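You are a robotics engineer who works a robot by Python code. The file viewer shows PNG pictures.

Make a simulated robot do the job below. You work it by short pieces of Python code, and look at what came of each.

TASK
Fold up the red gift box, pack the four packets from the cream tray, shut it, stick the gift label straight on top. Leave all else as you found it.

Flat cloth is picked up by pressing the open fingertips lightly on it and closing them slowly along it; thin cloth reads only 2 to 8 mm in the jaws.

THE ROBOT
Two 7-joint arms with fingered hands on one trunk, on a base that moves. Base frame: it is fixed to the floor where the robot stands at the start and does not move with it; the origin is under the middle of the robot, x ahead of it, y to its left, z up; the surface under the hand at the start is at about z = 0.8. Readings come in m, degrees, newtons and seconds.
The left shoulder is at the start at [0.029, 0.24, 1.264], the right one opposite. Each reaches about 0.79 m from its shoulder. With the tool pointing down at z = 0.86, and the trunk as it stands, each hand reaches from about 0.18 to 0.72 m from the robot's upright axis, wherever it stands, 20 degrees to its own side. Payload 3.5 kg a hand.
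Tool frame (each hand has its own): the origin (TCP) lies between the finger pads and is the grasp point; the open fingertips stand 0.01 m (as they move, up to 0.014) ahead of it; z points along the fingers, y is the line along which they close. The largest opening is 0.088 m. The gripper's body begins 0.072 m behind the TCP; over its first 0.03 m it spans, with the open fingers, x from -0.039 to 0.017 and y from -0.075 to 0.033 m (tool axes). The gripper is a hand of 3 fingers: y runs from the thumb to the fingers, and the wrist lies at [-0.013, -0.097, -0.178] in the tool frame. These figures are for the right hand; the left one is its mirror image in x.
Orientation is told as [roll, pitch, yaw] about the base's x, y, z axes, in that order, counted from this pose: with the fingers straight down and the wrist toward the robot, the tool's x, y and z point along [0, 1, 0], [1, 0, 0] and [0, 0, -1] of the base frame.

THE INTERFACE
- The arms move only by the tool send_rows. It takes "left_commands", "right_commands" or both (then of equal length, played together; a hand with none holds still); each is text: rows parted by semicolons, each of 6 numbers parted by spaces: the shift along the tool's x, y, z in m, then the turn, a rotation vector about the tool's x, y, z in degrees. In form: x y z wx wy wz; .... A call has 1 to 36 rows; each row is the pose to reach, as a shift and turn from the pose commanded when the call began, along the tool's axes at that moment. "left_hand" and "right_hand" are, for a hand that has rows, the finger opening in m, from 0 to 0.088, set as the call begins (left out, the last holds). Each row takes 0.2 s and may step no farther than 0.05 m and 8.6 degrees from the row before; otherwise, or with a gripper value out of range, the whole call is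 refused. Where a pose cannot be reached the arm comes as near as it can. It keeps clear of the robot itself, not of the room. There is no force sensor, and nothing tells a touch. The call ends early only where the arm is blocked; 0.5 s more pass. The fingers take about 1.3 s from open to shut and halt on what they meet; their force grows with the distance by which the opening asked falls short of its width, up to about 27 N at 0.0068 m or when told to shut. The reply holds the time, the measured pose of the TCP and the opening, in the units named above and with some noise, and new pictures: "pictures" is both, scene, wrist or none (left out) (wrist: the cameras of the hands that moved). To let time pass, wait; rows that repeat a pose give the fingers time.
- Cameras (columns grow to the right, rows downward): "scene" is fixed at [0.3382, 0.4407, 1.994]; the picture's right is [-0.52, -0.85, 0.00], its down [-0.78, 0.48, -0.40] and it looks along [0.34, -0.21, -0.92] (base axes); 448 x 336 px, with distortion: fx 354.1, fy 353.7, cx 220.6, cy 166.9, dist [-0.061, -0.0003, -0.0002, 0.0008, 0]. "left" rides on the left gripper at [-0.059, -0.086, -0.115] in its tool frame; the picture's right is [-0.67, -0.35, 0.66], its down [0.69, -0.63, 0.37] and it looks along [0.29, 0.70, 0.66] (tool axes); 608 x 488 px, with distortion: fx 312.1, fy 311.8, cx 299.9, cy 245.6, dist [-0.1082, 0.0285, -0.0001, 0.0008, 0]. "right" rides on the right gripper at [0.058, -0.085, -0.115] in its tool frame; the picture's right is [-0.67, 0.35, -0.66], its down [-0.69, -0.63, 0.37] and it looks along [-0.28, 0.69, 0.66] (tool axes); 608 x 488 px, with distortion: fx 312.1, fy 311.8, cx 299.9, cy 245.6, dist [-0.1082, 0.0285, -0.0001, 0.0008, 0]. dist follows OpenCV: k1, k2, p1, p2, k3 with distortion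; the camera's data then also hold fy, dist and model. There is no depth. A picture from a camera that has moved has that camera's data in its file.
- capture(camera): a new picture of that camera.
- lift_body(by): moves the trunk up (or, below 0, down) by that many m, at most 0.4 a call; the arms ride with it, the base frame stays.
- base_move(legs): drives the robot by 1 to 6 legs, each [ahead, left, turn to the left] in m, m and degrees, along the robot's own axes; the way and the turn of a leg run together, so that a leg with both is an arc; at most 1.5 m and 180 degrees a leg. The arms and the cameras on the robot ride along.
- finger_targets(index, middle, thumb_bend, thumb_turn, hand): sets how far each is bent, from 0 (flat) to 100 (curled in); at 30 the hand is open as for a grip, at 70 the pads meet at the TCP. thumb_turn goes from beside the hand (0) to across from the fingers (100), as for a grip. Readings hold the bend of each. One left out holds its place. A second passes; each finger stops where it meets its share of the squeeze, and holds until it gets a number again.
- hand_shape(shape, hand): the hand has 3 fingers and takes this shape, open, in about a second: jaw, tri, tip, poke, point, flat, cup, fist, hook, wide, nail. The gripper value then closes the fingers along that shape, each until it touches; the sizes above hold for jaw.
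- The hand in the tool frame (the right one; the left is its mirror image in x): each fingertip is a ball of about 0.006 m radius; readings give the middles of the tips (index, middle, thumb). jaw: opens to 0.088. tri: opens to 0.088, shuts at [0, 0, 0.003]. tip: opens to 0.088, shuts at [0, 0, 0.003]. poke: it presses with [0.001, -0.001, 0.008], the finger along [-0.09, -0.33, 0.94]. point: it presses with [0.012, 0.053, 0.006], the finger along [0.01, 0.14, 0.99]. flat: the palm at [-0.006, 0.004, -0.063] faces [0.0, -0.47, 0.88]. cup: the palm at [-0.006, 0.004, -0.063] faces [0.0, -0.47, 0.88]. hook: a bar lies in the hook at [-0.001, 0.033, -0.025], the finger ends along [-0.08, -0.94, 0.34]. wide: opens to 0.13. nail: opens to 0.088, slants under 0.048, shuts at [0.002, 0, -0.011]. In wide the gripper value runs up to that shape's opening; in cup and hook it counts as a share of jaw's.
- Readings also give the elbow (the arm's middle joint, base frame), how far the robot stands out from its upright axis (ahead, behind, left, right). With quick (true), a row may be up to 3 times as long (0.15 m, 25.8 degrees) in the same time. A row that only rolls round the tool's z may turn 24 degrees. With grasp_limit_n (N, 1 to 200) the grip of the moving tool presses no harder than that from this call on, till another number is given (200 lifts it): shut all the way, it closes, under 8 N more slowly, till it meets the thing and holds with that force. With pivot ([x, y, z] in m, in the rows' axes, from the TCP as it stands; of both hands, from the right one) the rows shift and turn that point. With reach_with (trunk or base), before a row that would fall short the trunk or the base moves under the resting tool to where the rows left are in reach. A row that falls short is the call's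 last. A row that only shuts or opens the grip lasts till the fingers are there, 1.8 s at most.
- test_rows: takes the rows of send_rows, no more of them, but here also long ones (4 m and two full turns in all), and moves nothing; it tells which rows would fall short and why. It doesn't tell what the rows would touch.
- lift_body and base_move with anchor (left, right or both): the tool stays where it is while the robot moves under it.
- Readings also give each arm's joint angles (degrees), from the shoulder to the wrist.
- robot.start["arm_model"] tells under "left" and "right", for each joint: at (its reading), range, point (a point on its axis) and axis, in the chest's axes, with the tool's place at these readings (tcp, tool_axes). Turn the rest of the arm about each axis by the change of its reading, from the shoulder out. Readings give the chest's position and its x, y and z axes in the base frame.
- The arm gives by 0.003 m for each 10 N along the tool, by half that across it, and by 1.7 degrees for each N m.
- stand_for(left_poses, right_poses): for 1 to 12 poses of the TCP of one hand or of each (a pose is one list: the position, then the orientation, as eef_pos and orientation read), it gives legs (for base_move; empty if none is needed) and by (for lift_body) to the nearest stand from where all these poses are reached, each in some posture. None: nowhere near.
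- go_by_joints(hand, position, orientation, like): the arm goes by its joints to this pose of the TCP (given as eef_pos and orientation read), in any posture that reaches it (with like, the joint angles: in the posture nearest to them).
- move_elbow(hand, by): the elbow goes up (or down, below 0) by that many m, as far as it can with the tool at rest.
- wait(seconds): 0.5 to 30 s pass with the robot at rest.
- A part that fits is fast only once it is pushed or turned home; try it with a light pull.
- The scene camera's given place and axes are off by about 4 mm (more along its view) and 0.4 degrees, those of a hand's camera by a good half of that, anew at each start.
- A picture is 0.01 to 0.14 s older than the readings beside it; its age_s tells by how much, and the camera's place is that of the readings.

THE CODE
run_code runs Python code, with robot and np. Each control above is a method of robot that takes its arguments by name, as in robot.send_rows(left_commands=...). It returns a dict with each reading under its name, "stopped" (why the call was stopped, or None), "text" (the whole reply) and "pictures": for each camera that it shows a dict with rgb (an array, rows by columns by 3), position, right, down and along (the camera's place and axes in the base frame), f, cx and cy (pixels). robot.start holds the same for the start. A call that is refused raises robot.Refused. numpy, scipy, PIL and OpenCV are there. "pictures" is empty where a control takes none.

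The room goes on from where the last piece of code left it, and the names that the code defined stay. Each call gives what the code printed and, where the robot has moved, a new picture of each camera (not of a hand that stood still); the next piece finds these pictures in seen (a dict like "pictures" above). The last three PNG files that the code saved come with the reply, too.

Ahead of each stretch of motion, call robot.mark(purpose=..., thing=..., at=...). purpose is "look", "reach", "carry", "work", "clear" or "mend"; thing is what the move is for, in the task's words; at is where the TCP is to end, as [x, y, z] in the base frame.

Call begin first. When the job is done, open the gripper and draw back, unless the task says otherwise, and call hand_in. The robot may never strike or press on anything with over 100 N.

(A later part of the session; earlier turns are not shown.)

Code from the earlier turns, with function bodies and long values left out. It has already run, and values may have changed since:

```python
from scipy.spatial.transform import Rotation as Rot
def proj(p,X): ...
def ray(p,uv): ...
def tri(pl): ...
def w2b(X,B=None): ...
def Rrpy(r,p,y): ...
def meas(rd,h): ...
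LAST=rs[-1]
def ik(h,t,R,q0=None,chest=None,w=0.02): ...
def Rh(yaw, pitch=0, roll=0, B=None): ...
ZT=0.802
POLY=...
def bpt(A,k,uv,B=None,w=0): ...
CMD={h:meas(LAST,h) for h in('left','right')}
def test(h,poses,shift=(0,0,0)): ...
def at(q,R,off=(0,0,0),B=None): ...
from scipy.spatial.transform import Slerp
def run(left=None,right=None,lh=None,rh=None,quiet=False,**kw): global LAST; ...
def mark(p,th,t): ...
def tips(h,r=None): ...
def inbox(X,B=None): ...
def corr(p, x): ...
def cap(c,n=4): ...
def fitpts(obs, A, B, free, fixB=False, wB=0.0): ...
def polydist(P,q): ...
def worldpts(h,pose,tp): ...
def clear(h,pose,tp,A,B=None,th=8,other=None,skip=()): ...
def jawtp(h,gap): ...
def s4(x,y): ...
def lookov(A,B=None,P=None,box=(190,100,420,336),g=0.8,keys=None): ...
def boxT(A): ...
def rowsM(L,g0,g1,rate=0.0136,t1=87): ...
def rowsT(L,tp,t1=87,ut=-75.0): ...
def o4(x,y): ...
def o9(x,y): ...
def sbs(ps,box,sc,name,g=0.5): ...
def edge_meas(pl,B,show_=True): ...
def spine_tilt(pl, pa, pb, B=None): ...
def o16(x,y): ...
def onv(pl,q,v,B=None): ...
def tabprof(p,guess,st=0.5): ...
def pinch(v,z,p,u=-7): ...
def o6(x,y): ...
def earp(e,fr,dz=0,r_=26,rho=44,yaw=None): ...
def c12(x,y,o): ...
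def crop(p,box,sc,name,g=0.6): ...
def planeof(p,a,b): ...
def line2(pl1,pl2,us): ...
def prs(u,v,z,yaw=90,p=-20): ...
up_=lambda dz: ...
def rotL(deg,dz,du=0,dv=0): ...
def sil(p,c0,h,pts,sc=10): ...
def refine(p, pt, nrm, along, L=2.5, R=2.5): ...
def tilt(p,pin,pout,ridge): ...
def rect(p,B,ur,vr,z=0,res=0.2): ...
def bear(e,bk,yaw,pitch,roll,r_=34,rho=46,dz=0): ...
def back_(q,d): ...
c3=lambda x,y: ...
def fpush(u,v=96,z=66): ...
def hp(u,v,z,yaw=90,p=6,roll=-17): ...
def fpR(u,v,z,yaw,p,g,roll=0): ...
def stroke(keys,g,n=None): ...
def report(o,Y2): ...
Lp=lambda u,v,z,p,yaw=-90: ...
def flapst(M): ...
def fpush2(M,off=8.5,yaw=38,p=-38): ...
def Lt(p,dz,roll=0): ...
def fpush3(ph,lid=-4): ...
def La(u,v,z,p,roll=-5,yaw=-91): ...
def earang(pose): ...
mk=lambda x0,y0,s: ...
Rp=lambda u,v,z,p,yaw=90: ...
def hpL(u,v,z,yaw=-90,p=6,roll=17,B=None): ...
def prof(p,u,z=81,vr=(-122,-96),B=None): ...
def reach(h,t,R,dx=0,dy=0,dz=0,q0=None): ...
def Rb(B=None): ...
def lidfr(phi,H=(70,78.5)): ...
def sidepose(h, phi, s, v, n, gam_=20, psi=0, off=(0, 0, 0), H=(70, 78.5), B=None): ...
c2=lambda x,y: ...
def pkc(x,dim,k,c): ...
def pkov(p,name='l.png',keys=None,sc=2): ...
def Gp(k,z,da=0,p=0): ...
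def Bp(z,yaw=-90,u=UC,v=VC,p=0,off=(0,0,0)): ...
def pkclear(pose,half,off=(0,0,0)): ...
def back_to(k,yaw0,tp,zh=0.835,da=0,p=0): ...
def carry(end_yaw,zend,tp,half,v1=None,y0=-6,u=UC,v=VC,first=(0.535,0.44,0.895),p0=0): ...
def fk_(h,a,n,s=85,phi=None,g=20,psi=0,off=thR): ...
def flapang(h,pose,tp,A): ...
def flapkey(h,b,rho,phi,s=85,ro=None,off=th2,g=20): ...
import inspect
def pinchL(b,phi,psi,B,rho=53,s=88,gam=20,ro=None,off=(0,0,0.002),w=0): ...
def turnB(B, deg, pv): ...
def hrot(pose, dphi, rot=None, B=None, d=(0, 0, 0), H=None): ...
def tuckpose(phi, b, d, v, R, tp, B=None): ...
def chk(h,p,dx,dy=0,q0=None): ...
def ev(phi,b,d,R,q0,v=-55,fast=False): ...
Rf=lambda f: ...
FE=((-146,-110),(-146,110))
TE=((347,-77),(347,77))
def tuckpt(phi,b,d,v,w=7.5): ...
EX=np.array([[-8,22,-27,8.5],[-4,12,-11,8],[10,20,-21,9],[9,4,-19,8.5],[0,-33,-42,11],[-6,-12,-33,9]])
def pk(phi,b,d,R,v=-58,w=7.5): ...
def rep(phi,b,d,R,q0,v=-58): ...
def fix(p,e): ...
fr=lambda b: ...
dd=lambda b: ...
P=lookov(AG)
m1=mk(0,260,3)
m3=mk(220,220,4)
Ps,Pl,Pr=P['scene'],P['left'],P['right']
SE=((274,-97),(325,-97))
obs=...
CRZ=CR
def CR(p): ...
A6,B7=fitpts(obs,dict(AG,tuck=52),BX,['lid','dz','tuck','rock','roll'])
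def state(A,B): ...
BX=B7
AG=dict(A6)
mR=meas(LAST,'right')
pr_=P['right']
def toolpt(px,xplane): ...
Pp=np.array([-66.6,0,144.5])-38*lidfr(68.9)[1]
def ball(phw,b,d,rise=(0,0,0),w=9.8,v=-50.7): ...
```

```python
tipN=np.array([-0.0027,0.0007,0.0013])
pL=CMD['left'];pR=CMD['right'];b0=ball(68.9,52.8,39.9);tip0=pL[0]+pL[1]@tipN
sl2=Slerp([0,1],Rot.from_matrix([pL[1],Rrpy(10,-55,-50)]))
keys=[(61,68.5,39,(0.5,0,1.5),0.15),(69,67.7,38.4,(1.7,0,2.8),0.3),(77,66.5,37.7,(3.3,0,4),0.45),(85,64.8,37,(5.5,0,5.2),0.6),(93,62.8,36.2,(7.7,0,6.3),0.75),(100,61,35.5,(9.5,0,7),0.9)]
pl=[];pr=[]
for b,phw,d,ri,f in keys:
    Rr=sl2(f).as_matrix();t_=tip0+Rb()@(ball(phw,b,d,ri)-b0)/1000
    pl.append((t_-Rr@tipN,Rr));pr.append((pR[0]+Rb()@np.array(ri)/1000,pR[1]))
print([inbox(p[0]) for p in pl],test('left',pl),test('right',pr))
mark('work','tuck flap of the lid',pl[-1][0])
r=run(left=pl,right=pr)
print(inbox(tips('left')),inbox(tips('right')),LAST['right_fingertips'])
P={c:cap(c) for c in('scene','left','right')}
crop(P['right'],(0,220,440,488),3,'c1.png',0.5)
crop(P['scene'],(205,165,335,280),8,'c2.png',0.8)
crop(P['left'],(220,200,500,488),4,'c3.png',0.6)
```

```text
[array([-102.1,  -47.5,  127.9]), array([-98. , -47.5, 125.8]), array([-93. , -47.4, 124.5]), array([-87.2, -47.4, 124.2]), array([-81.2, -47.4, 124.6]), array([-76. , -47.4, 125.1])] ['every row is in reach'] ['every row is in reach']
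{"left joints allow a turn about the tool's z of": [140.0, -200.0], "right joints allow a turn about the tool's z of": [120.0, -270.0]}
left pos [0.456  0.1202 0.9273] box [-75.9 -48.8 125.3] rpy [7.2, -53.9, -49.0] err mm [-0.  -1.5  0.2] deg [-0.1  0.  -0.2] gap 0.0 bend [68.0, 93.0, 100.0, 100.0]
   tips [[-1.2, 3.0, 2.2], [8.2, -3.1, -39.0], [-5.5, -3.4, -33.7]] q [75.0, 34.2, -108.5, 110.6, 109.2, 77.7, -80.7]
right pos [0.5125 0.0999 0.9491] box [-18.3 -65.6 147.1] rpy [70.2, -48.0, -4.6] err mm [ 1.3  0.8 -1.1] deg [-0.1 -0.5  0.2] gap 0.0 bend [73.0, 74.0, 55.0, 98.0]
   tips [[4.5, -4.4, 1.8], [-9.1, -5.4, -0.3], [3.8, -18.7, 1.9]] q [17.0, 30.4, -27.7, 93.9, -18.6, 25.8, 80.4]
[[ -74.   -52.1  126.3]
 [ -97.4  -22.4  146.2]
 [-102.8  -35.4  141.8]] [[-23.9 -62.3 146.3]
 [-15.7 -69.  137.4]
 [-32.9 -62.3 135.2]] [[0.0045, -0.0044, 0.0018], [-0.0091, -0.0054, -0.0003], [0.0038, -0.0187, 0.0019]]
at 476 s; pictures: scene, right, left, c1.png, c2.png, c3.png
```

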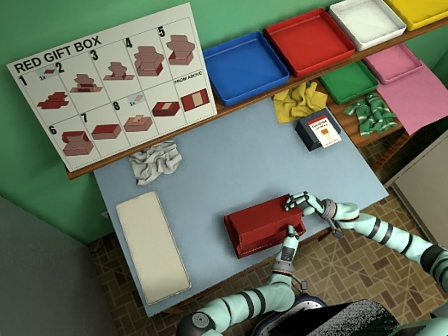

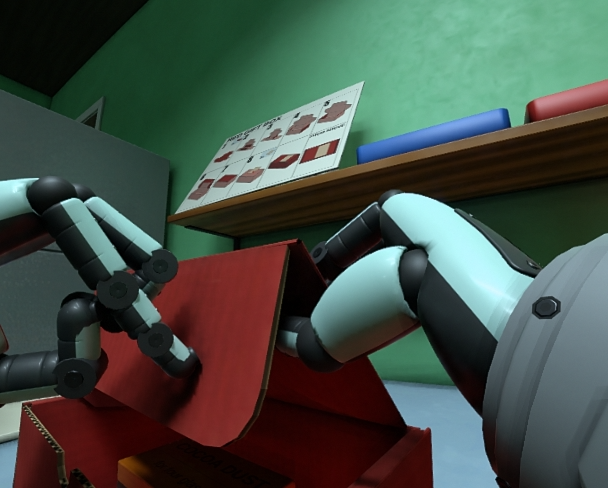

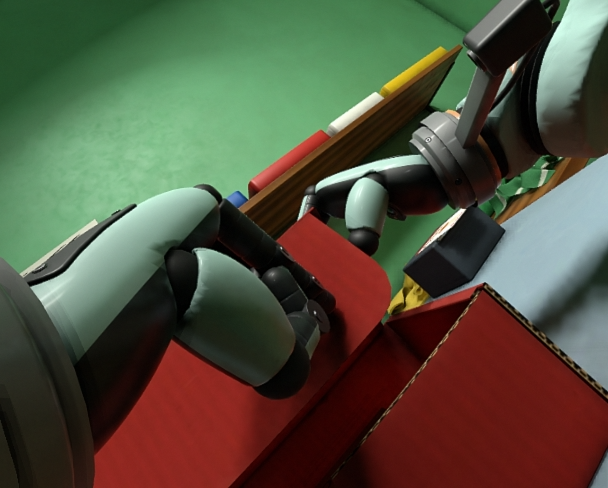

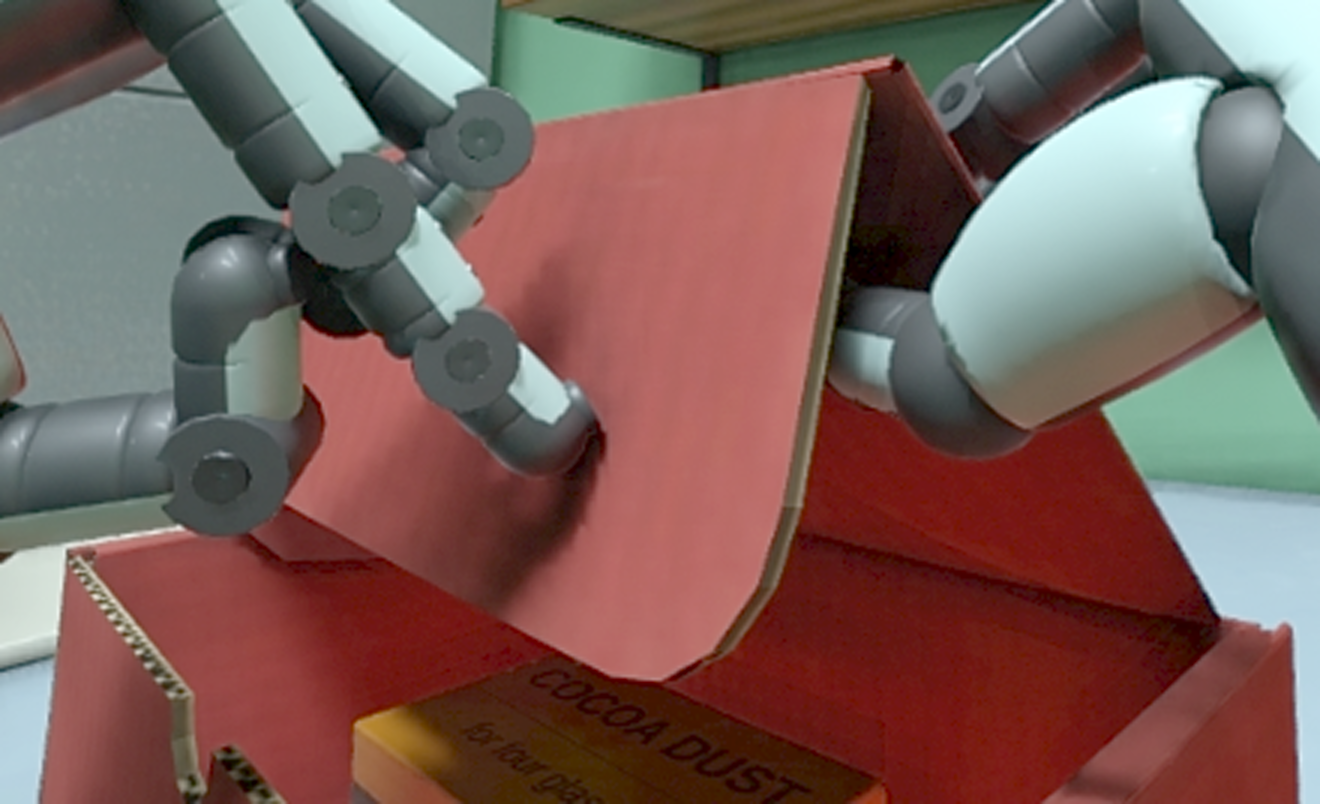

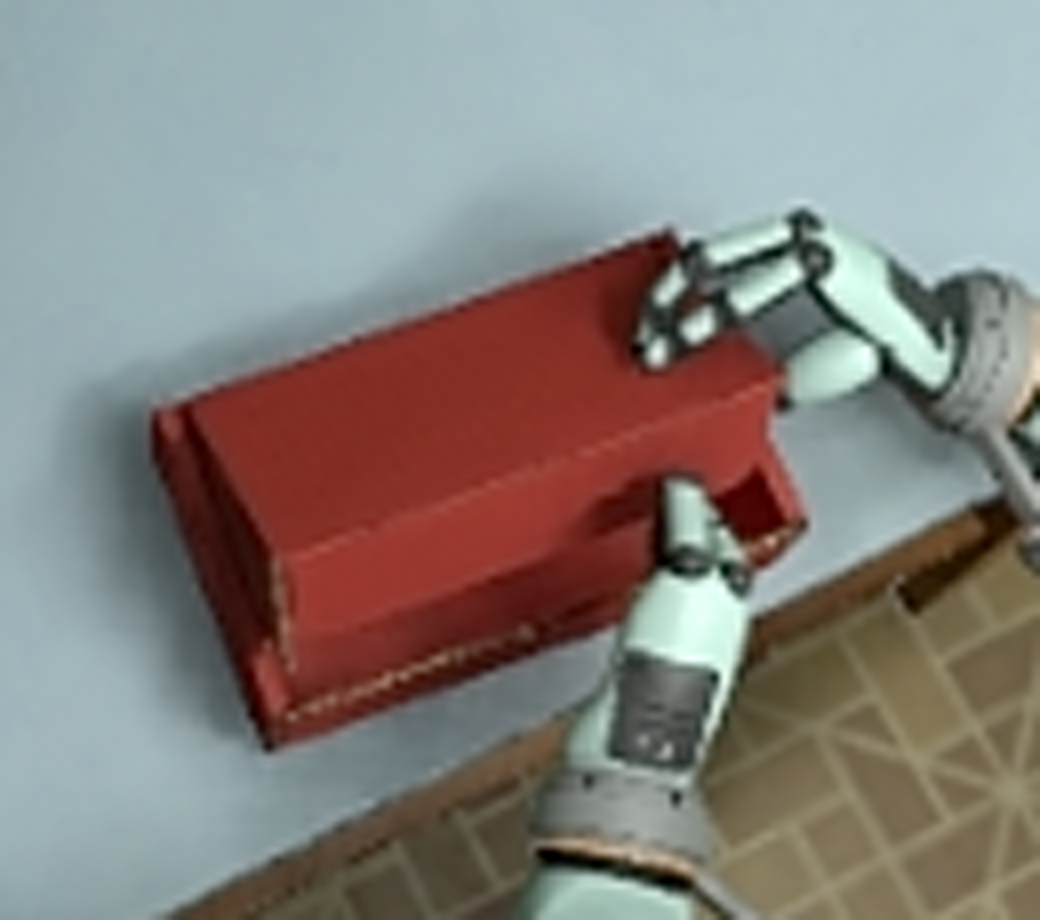

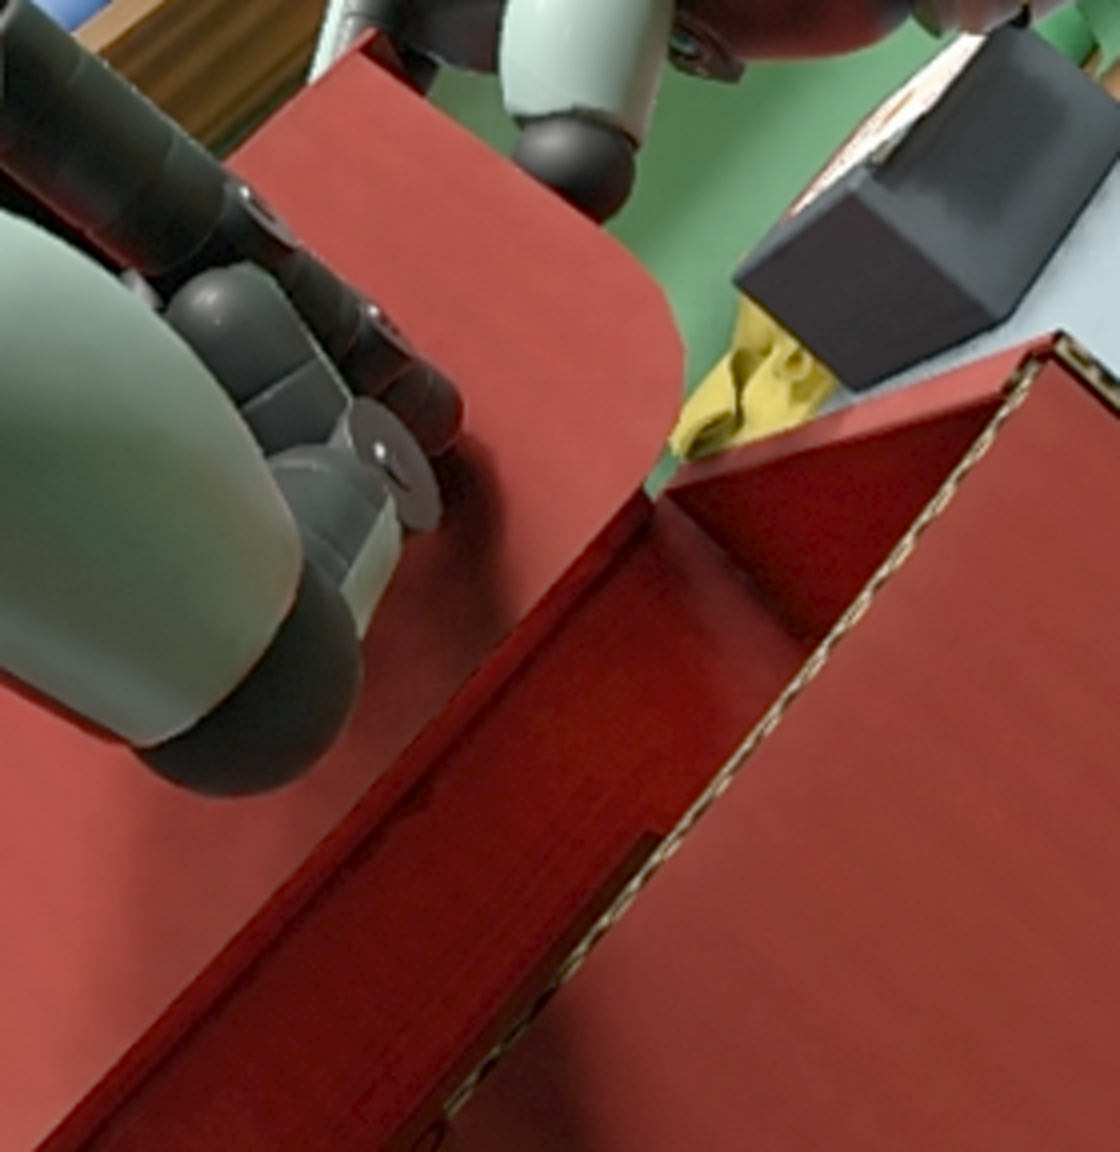

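```python
m1=mk(0,220,3);m2=mk(205,165,8);m3=mk(220,200,4)
Ps,Pl,Pr=P['scene'],P['left'],P['right']
obs=[(Pr,m1(897,64),'lid',(274,-102)),(Pr,m1(1288,627),'outR',(68,-192),-1.25),(Pr,m1(180,692),'front',(-146,12)),(Pr,m1(226,752),'front',(-146,-12)),(Pr,m1(85,568),'front',FE),(Pr,m1(560,660),'tuck',TE,-1.25),(Pr,m1(300,512),'tuck',TE,-1.25),(Pr,m1(842,220),'tuck',SE),(Pr,m1(797,490),'tuck',SE),(Pr,m1(600,112),'lid',CRZ,-1.25),(Pr,m1(285,561),'flapL',(202,171),1.25),(Pr,m1(68,550),'outL',(-68,192),-1.25),(Pr,m1(1219,620),'lid',(146,-102)),
(Ps,m2(672,232),'outR',(68,-192),-1.25),(Ps,m2(280,556),'lid',(274,102)),(Ps,m2(783,373),'lid',(274,-102)),(Ps,m2(155,410),'outL',(68,192),-1.25),(Ps,m2(808,520),'outR',(-68,-192),-1.25),(Ps,m2(300,712),'front',FE),
(Pl,m3(372,32),'lid',(274,-102),-1.25),(Pl,m3(40,1147),'tuck',TE,-1.25),(Pl,m3(620,510),'tuck',TE,-1.25),(Pl,m3(500,152),'tuck',SE,-1.25),(Pl,m3(450,1110),'front',(-146,-12)),(Pl,m3(1010,400),'front',FE),(Pl,m3(1060,333),'outR',(-68,-192),-1.25),(Pl,m3(682,462),'outR',(68,-192),-1.25)]
A7,B8=fitpts(obs,dict(AG,tuck=108,lid=48,rock=-1,dz=0),dict(c=np.array([0.525,0.164]),a=np.radians(-10)),['lid','dz','tuck','rock','roll','front'])
state(A7,B8)
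_=lookov(A7,B8,P)
```

```text
c [0.519  0.1668] yaw -11.42 {'lid': 44.3, 'dz': 0.5, 'tuck': 121.1, 'rock': -0.9, 'roll': 0.6, 'front': 91.8} res [1.4 0.7 1.1 0.7 0.7 0.  0.2 0.2 0.  1.1 0.4 3.4 1.  3.5 0.8 0.6 4.4 2.6 1.3 0.2 0.9 0.1 1.3 1.4 0.1 1.8 1.8]
hinge [ 65.8 -55.8  78.4] crease [-25.5 -56.8 168.1] tip [-42.4 -56.   97.1] front top [-66.3 -55.8  76.3] phi_w 45.5
finger [-50.2 -61.1 126.3] d,v,w [ 46.3 -59.8 -14.4] R tips [[0.9, -64.4, 146.3], [10.0, -69.9, 137.4], [-8.1, -65.6, 135.2]]
base z [-2.8 -0.7  1.7 -0.4]
at 476 s; pictures: s.png, l.png, r.png
```

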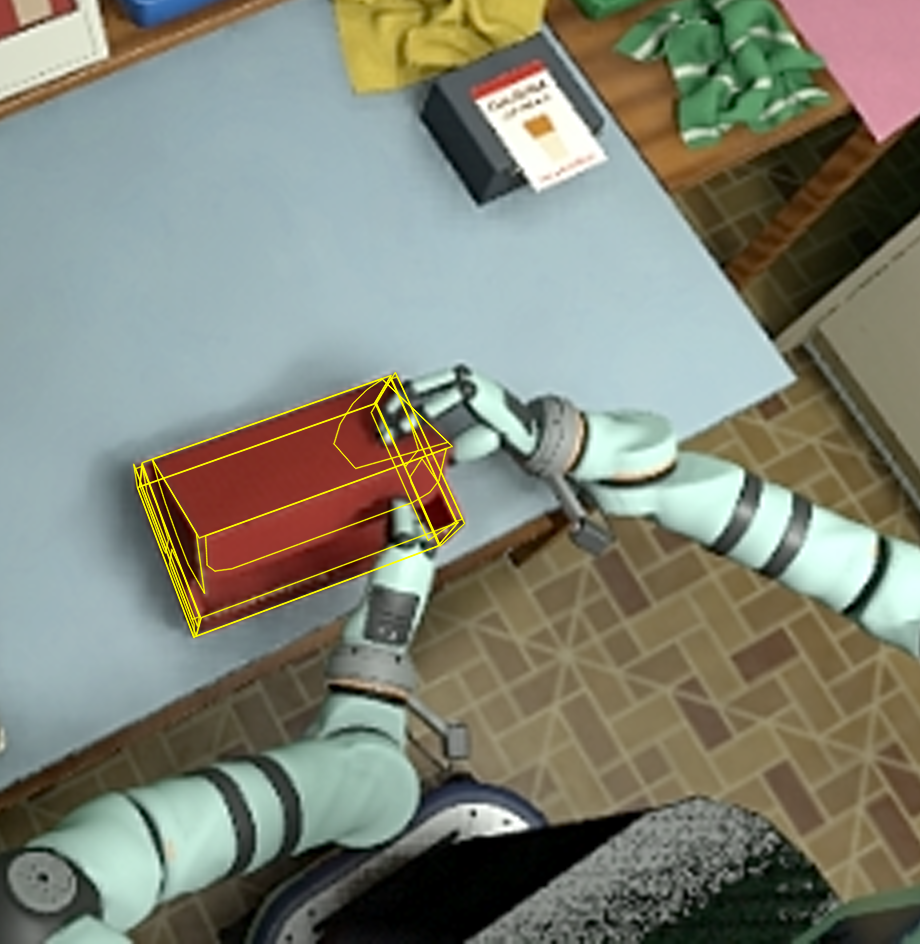

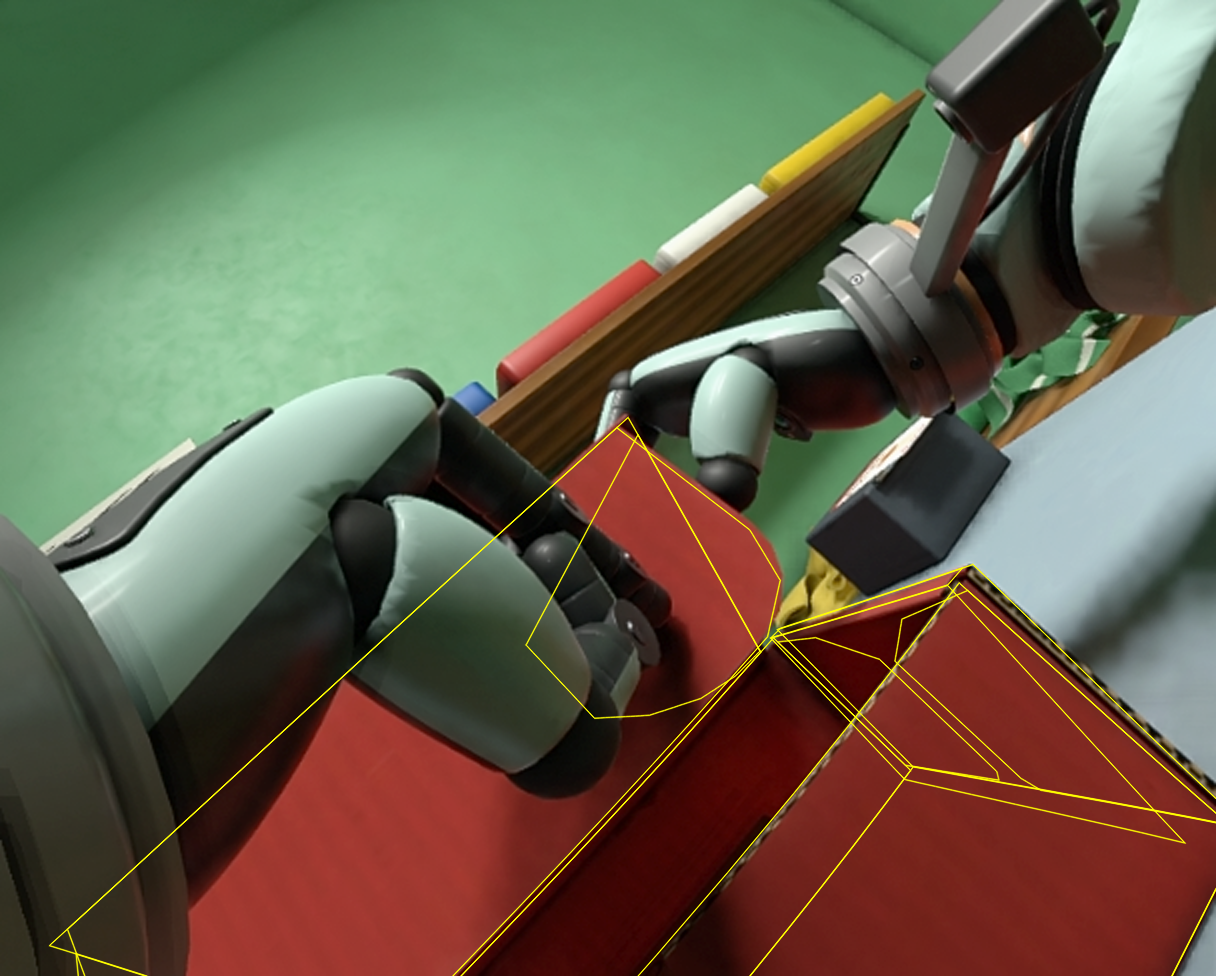

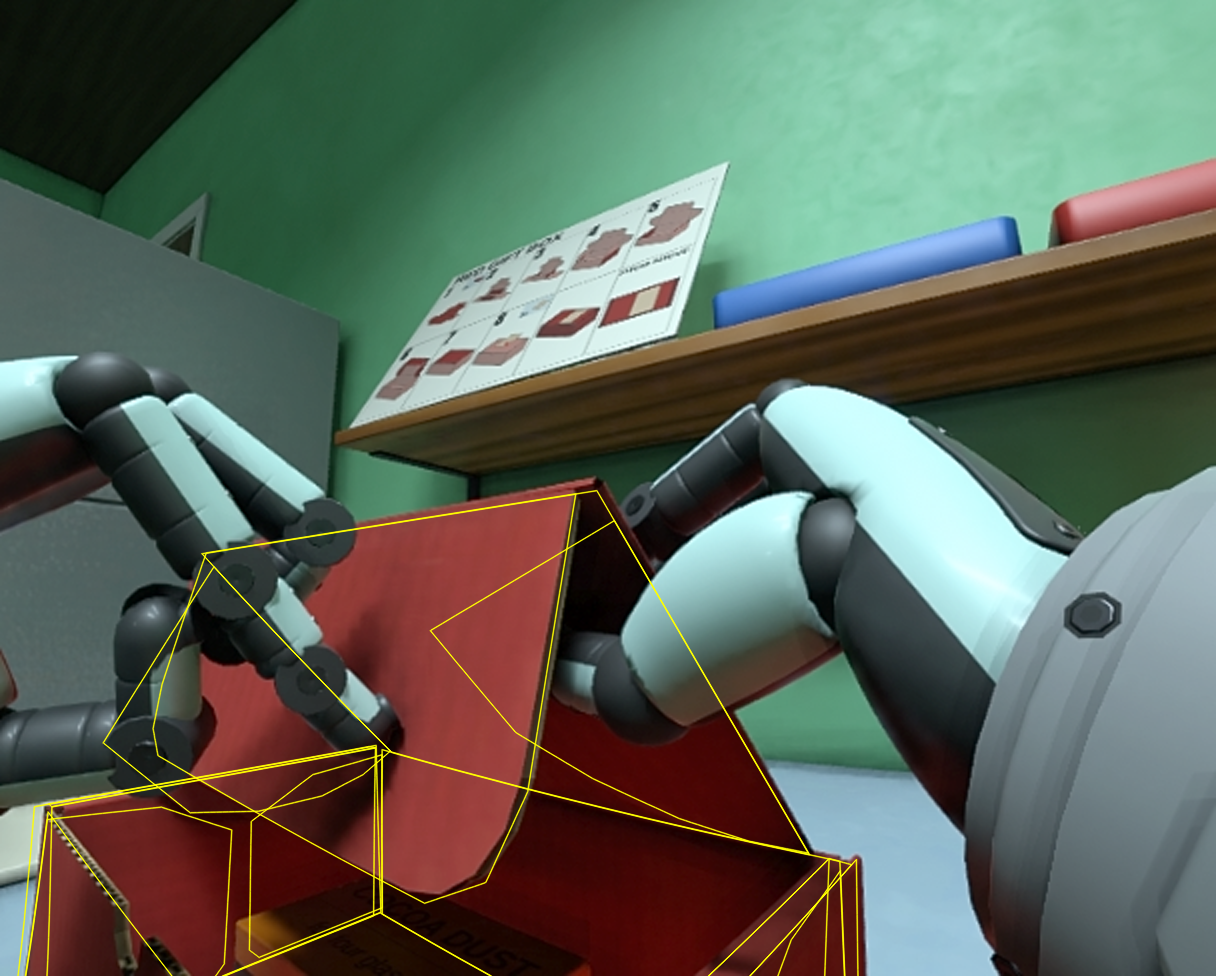

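```python
BX=B8;AG=dict(A7,rock=0,dz=-1.5,roll=0,lid=45);HG=(66.5,77.5)
tpR=np.array(LAST['right_fingertips'])*1000
pL=CMD['left'];pR=CMD['right'];pinR=tips('right')[[0,1]].mean(0)*0.6+tips('right')[2]*0.4;offR=meas(LAST,'right')[1].T@(pinR-meas(LAST,'right')[0])
tipN=np.array(LAST['left_fingertips'][0])
def lowerR(dphi,rot,dz=0):
    t_,Rr=hrot((pR[0]+pR[1]@offR,pR[1]),dphi,rot);return (t_-Rr@offR+[0,0,dz/1000],Rr)
def lowerL(dphi,b,d,rot):
    Rr=hrot(pL,dphi,rot)[1];q_=tuckpt(45.5+dphi,b,d,0,w=12)[0]-tuckpt(45.5,121,46.3,0,w=12)[0]
    return (pL[0]+pL[1]@tipN+Rb()@q_/1000-Rr@tipN,Rr)
for dphi,rot in ((10,4),(18,8),(18,12),(21,10)):
    p=lowerR(dphi,rot,-1);A=dict(AG,lid=45+dphi,tuck=115)
    print(dphi,rot,inbox(p[0]),clear('right',p,tpR,A,th=14,skip=('lid','flapR')))
p=lowerL(18,115,44,6);print(inbox(p[0]+p[1]@tipN),test('left',[p]))
EX[2]=[10,27,-21,9]
for nm,pp_,A in (('now',meas(LAST,'left'),AG),('end',p,dict(AG,lid=63,tuck=115))):
    X=np.r_[[tipN*1000],EX[:,:3]]/1000@pp_[1].T+pp_[0];qq=w2b(X)-[0,0,ZT];rr=np.r_[6.5,EX[:,3]]
    for pn in('tuck','front'):
        Ti=np.linalg.inv(boxT(A)[pn]);l=(qq@Ti[:3,:3].T+Ti[:3,3])*1000;print(nm,pn,(polydist(POLY[pn],l)-rr).round(1))
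    print([c for c in clear('left',pp_,jawtp('left',0),A,th=15) if c[1] in('palm','wrist','cam')])
```

```text
10 4 [ -4.7 -67.9 135. ] [(7, 'thumb', 'tuck', (300, -106, 16))]
18 8 [-11.5 -67.9 124.1] [(6, 'thumb', 'tuck', (299, -106, 15))]
18 12 [-12.1 -67.9 124.5] [(7, 'thumb', 'tuck', (300, -106, 15))]
21 10 [-13.7 -67.9 119.9] [(6, 'thumb', 'tuck', (298, -106, 15)), (13, 'thumb', 'spR', (-35, -203, -26)), (14, 'thumb', 'inR', (-35, -172, -5))]
[-64.3 -59.7  92. ] ['every row is in reach']
now tuck [ 6.9 27.5 15.4 11.8 17.2 48.  40. ]
now front [44.2 71.5 55.6 74.5 53.9 43.6 50.1]
[]
end tuck [ 6.8 24.3 13.8  8.2 15.9 49.2 39.7]
end front [ 7.4 38.4 20.4 38.5 19.6 33.5 28.3]
[]
at 476 s; pictures: scene
```

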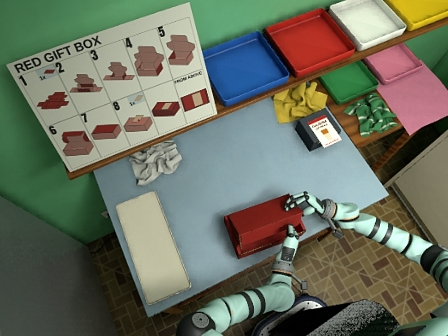

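```python
X=tri([(P['right'],m1(553,428)),(P['left'],m3(428,418))]);print(X,inbox(X[0]),inbox(tips('left')[0]))
print(proj(P['right'],tips('left')[0]),m1(553,428),proj(P['left'],tips('left')[0]),m3(428,418))
print(P['left']['position'],meas(LAST,'left')[0]+meas(LAST,'left')[1]@[-0.059,-0.086,-0.115])
crop(P['right'],(140,310,240,410),10,'c1.png',0.5)
crop(P['left'],(290,270,370,350),10,'c3.png',0.5)
```

```text
(array([0.4634, 0.1143, 0.9256]), [np.float64(4.3), np.float64(3.3)]) [-44.1 -62.5 123.6] [-50.2 -61.1 126.3]
[167.8208 360.8116] (184.0, 362.33333333333337) [319.377  298.3918] (326.625, 304.125)
[0.3184 0.1744 0.9232] [0.3111 0.1756 0.9207]
at 476 s; pictures: c1.png, c3.png
```

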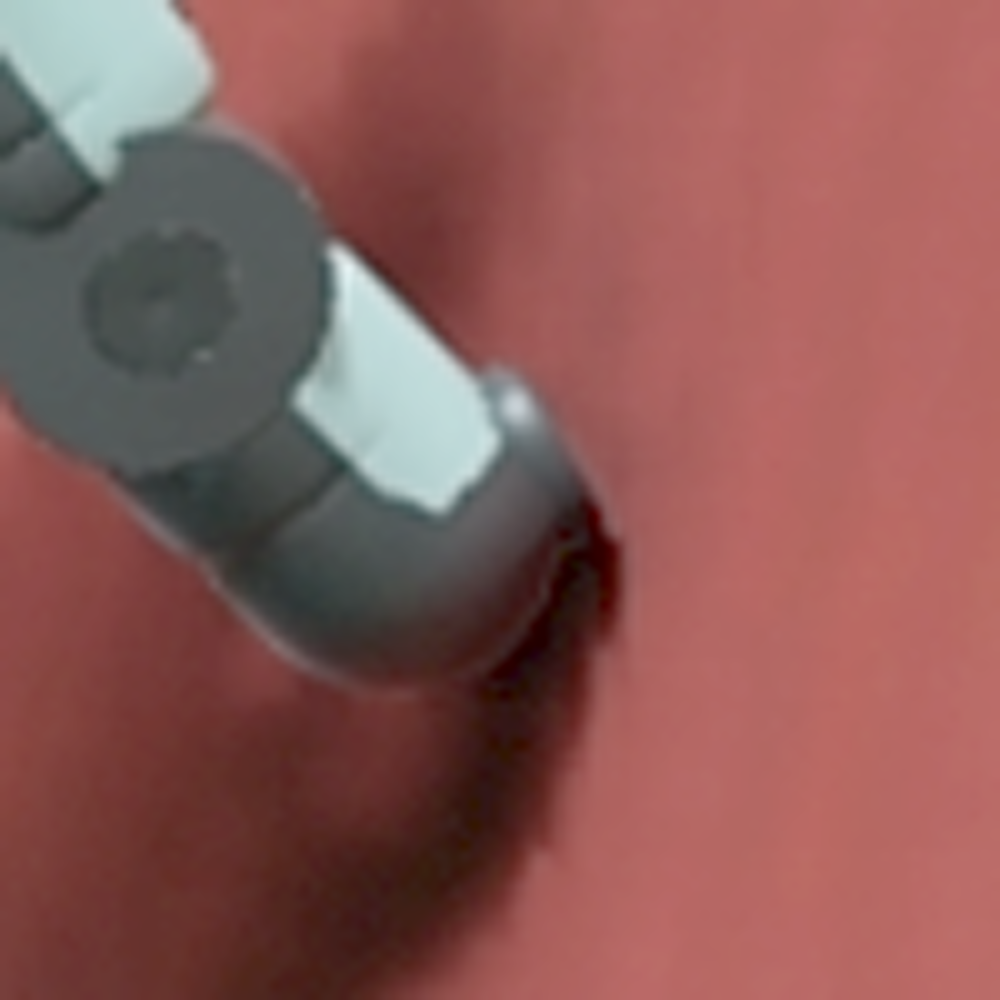

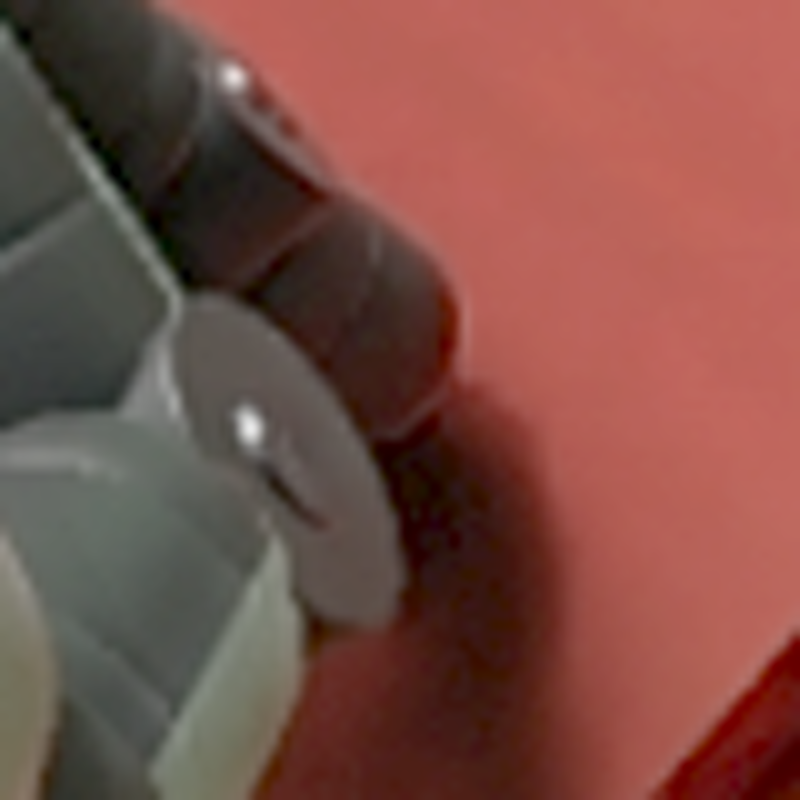

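```python
fs=[0.12,0.3,0.5,0.7,0.88,1.0]
pl=[lowerL(19*f,121-5*f,46.3-3.3*f,6*f) for f in fs];pr=[lowerR(19*f,11*f,-1*min(1,2*f)) for f in fs]
print(test('left',pl),test('right',pr))
mark('work','lid, tuck flap into the box',pl[-1][0])
r=run(left=pl,right=pr)
print(inbox(tips('left')),inbox(tips('right')),LAST['right_fingertips'])
P=lookov(dict(AG,lid=64,tuck=116))
```

```text
['every row is in reach'] ['every row is in reach']
{"left joints allow a turn about the tool's z of": [130.0, -200.0], "right joints allow a turn about the tool's z of": [140.0, -240.0]}
left pos [0.4432 0.1242 0.8896] box [-65.8 -56.8  87.6] rpy [14.0, -58.4, -54.4] err mm [ 0.2 -0.1 -1.7] deg [-0.1  0.1  0.1] gap 0.0 bend [70.0, 93.0, 100.0, 100.0]
   tips [[-2.4, 1.1, 3.0], [8.2, -3.1, -39.0], [-5.5, -3.4, -33.7]] q [67.8, 30.7, -110.4, 103.4, 96.0, 82.3, -81.3]
right pos [0.4942 0.1044 0.9262] box [-11.9 -66.1 124.2] rpy [68.3, -59.0, -3.4] err mm [1.  1.6 1.3] deg [ 0.2 -0.6 -0.1] gap 0.0 bend [72.0, 73.0, 55.0, 100.0]
   tips [[4.5, -4.4, 1.8], [-8.7, -2.9, 0.8], [1.8, -18.3, 2.1]] q [14.0, 24.9, -25.4, 87.9, -24.9, 40.4, 64.6]
[[-64.3 -60.4  86.7]
 [-92.9 -33.7 105.8]
 [-95.9 -47.2 101.1]] [[-17.6 -63.5 122.2]
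 [ -6.  -67.8 117.4]
 [-22.4 -64.9 109. ]] [[0.0045, -0.0044, 0.0018], [-0.0087, -0.0029, 0.0008], [0.0018, -0.0183, 0.0021]]
at 478 s; pictures: scene, right, left, s.png, l.png, r.png
```

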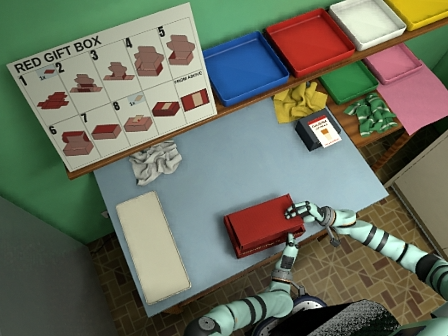

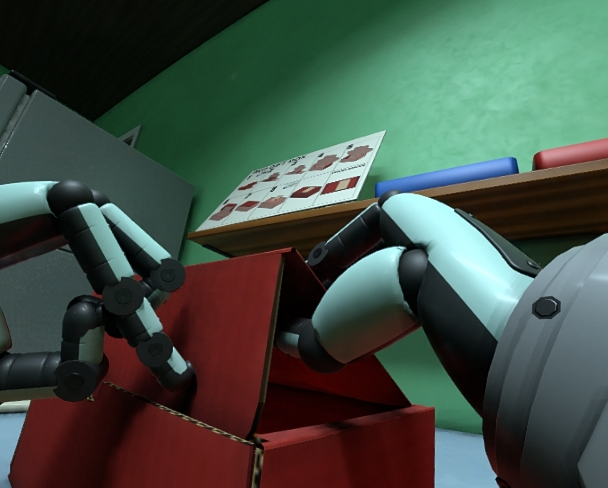

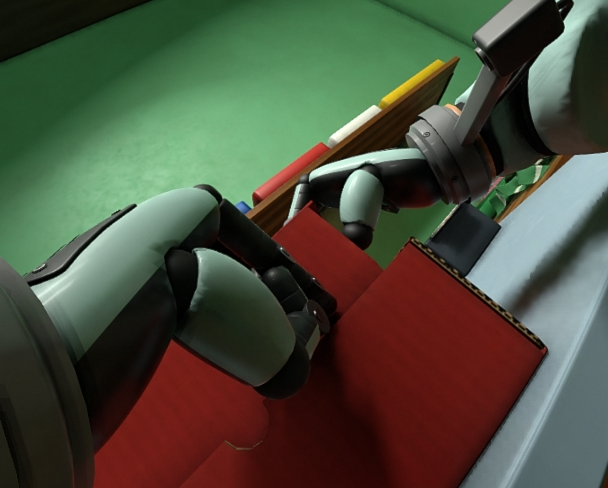

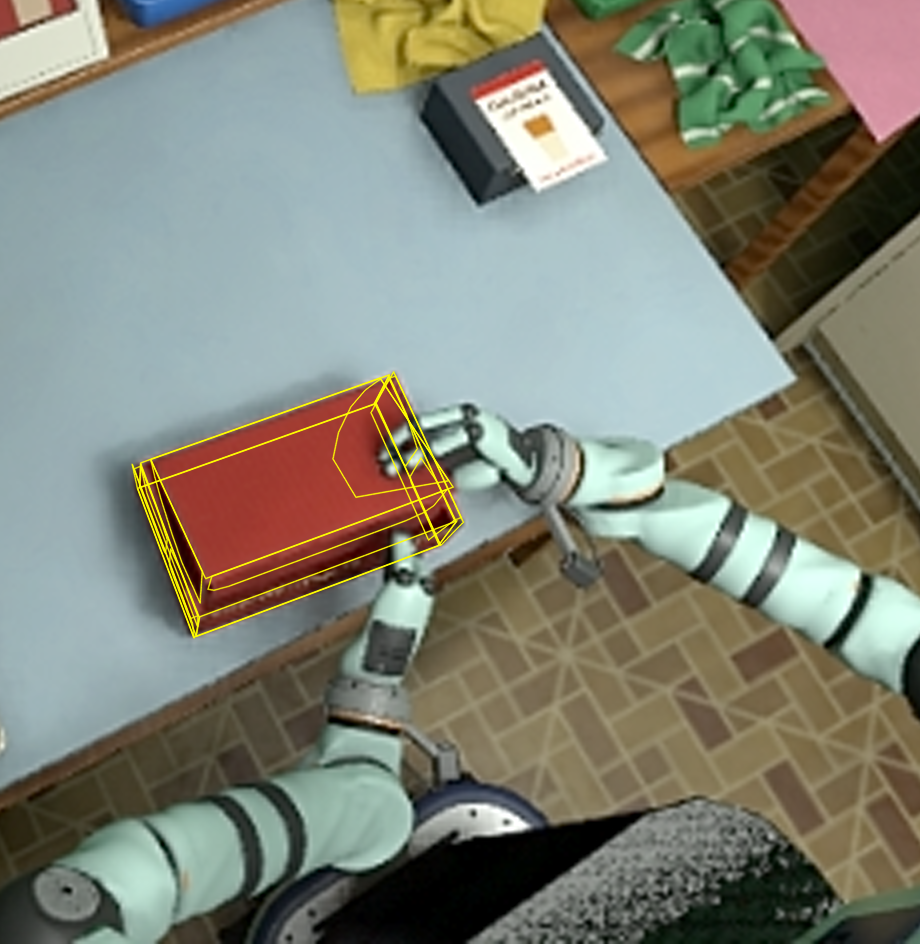

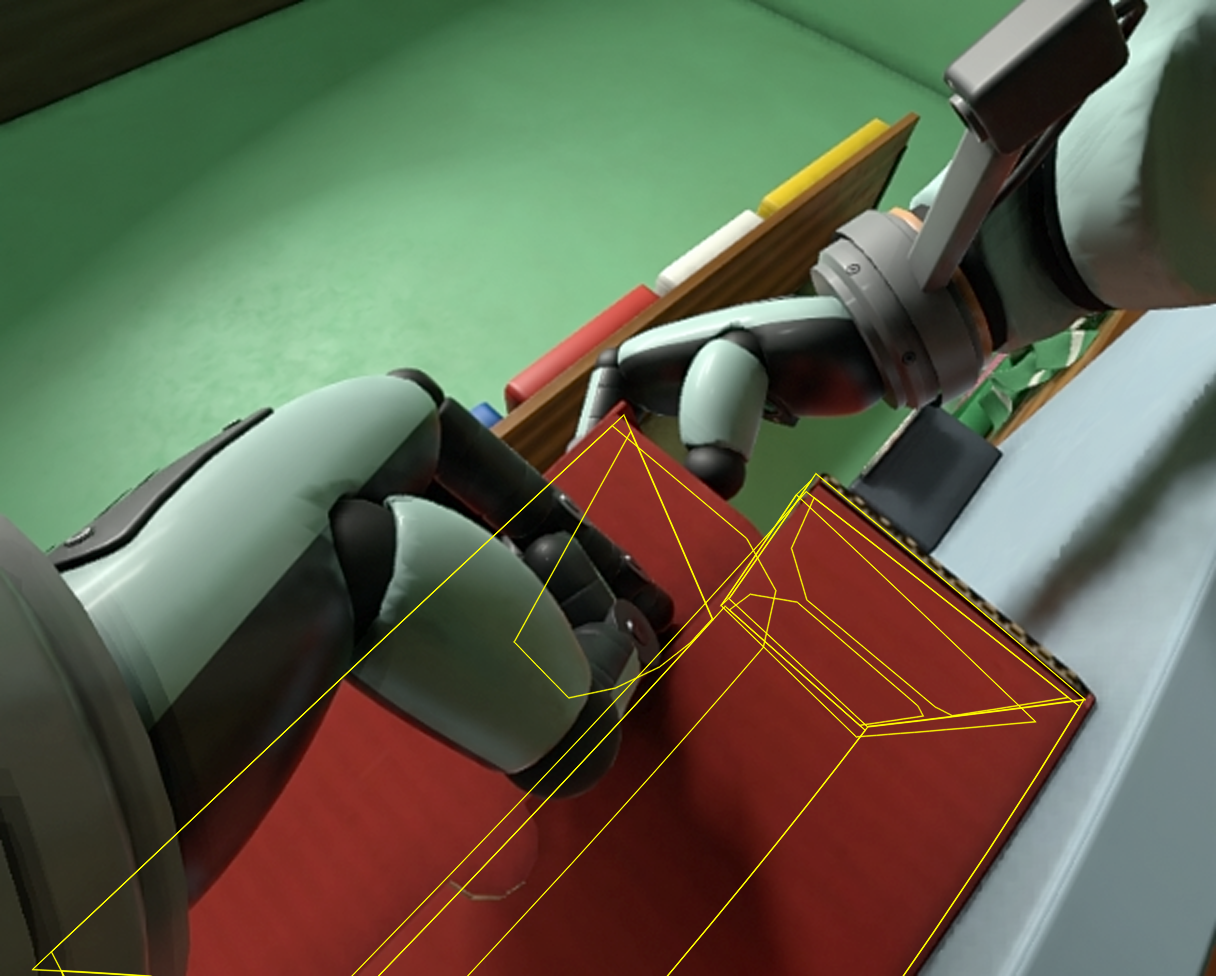

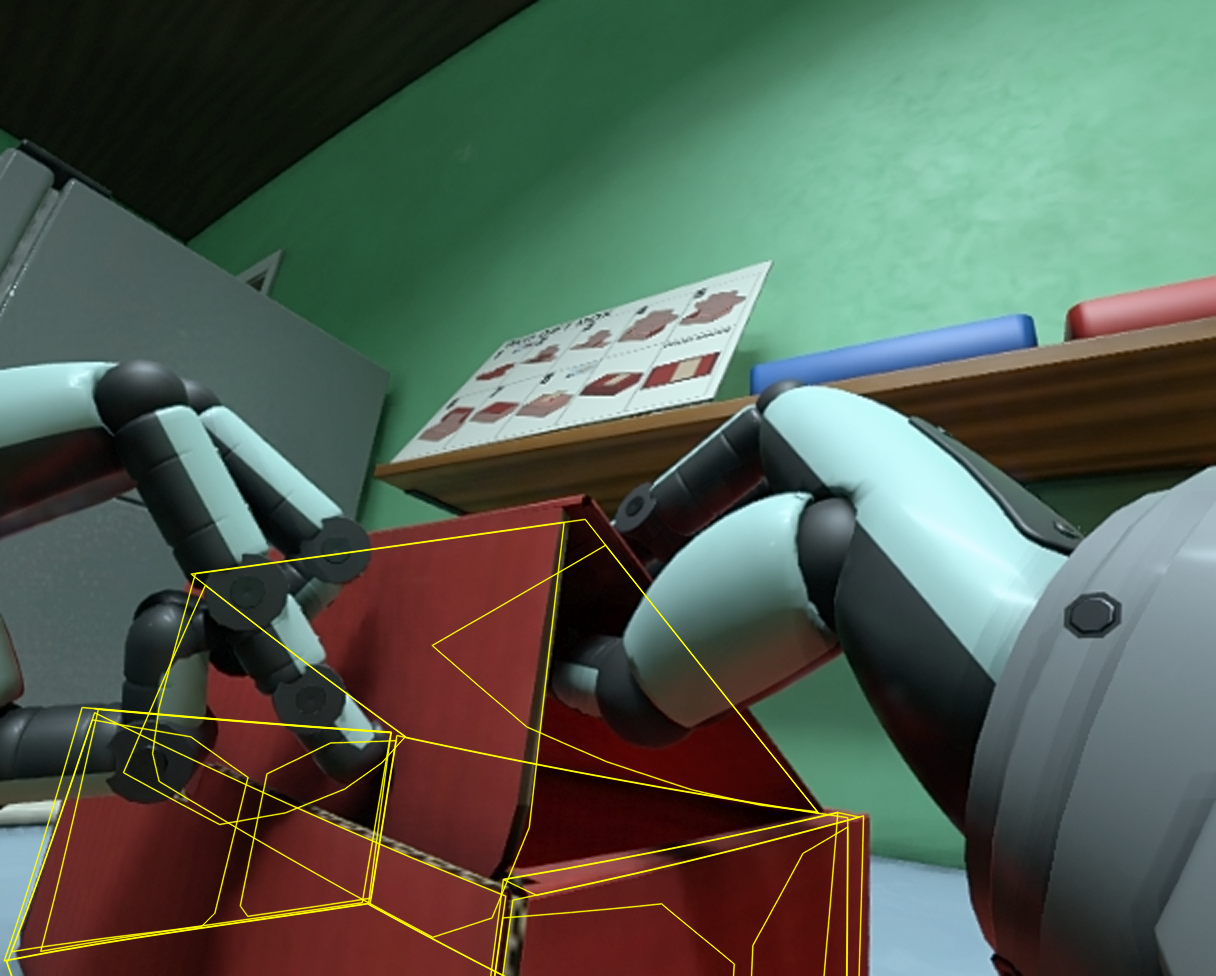

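```python
z2=mk(0,0,2);Ps,Pl,Pr=P['scene'],P['left'],P['right']
obs=[(Pr,z2(587,500),'lid',(274,-102)),(Pr,z2(868,815),'outR',(68,-192),-1.25),(Pr,z2(330,815),'front',FE),(Pr,z2(480,880),'front',FE),(Pr,z2(527,893),'outR',(-68,-192),-1.25),(Pr,z2(552,620),'tuck',SE),(Pr,z2(528,800),'tuck',SE),(Pr,z2(420,525),'lid',CRZ,-1.25),(Pr,z2(822,808),'lid',(146,-102)),
(Pl,z2(624,403),'lid',(274,-102),-1.25),(Pl,z2(700,477),'tuck',SE,-1.25),(Pl,z2(824,474),'outR',(-68,-192),-1.25),(Pl,z2(1097,702),'base',(-68.5,-113.5),-1.25),(Pl,z2(920,970),'base',((-68.7,-113),(-68.7,113)),-1.25),
(Ps,s4(394,372),'outR',(68,-192),-1.25),(Ps,s4(137,462),'outL',(68,192),-1.25),(Ps,s4(202,575),'lid',(274,102))]
A8,B9=fitpts(obs,dict(AG,lid=62,tuck=116),BX,['lid','dz','tuck','rock'])
state(A8,B9)
BX=B9;AG=dict(A8);tpR=np.array(LAST['right_fingertips'])*1000
def lidpt(phi,s,v,w=7.5):
    o,es,no=lidfr(phi,HG);return o+es*s+no*w+[0,v,0]
tipP=np.array([-1.5,2,3.0]);q=np.array(LAST['left_joint angles'])
pRo=(CMD['right'][0],CMD['right'][1]);oth=worldpts('right',pRo,jawtp('right',0.06));oth0=worldpts('right',pRo,tpR)
for Rr,nm in ((Rh(-40,-35,0),'a'),(Rh(-40,-35,-12),'b'),(Rh(-45,-30,5),'c'),(Rh(-35,-40,-5),'d')):
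    for phi in (64,90):
        p=at(lidpt(phi,117,-52),Rr,tipP/1000);nl=Rr.T@Rb()@lidfr(phi)[2];X=np.r_[[tipP],EX[:,:3]]/1000@p[1].T+p[0];rr=np.r_[6.5,EX[:,3]]
        do_=[round(min((np.linalg.norm(X[:,None]-X2,axis=2)*1000-rr[:,None]-r2).min() for X2,r2 in o_.values())) for o_ in (oth0,oth)]
        qq,e,el=ik('left',*p,q)
        print(nm,phi,'ex',((EX[:,:3]-tipP)@nl+6.25-EX[:,3]).round(),'fang',round(np.degrees(np.arccos(-np.array([0.09,-0.33,0.94])@nl))),do_,qq.round(),[c for c in clear('left',p,jawtp('left',0),dict(AG,lid=phi,tuck=95),th=15) if c[1] in('palm','wrist','cam')])
```

```text
c [0.519  0.1659] yaw -11.64 {'lid': 62.7, 'dz': -0.6, 'tuck': 113.7, 'rock': -0.3} res [1.  0.9 1.  0.6 1.3 0.  0.6 0.7 0.7 2.8 3.  2.1 1.3 0.3 2.2 4.5 2.8]
hinge [ 66.7 -55.   77.9] crease [-47.7 -55.  135.3] tip [-51.5 -55.   62.4] front top [-65.5 -55.   77.2] phi_w 63.4
finger [-64.3 -59.7  86.7] d,v,w [ 49.4 -59.7 -14. ] R tips [[-17.6, -62.7, 122.2], [-5.9, -66.9, 117.4], [-22.3, -64.1, 109.0]]
base z [-1.3 -0.6 -0.6 -1.3]
a 64 ex [28. 13. 33. 14. -8.  4.] fang 42 [13, 16] [  93.   39. -114.  112.  137.   50.  -65.] []
a 90 ex [34. 15. 31. 17. 12. 19.] fang 16 [11, 13] [  85.   36. -115.  108.  130.   54.  -65.] []
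b 64 ex [30. 14. 33. 14. -6.  7.] fang 37 [13, 13] [  89.   42. -110.  106.  123.   34.  -40.] []
b 90 ex [34. 16. 29. 15. 11. 19.] fang 17 [10, 13] [  84.   38. -114.  103.  115.   39.  -38.] []
c 64 ex [28. 13. 34. 16. -3.  7.] fang 40 [13, 14] [  99.   37. -117.  112.  145.   47.  -68.] []
c 90 ex [33. 15. 31. 19. 17. 21.] fang 14 [7, 12] [  91.   34. -118.  109.  138.   51.  -69.] []
d 64 ex [ 28.  13.  32.  12. -13.   2.] fang 45 [13, 19] [  87.   40. -111.  111.  129.   54.  -62.] []
d 90 ex [34. 16. 31. 15.  7. 16.] fang 21 [14, 13] [  81.   36. -113.  107.  122.   57.  -61.] []
at 478 s; pictures: none, as the robot has not moved
```

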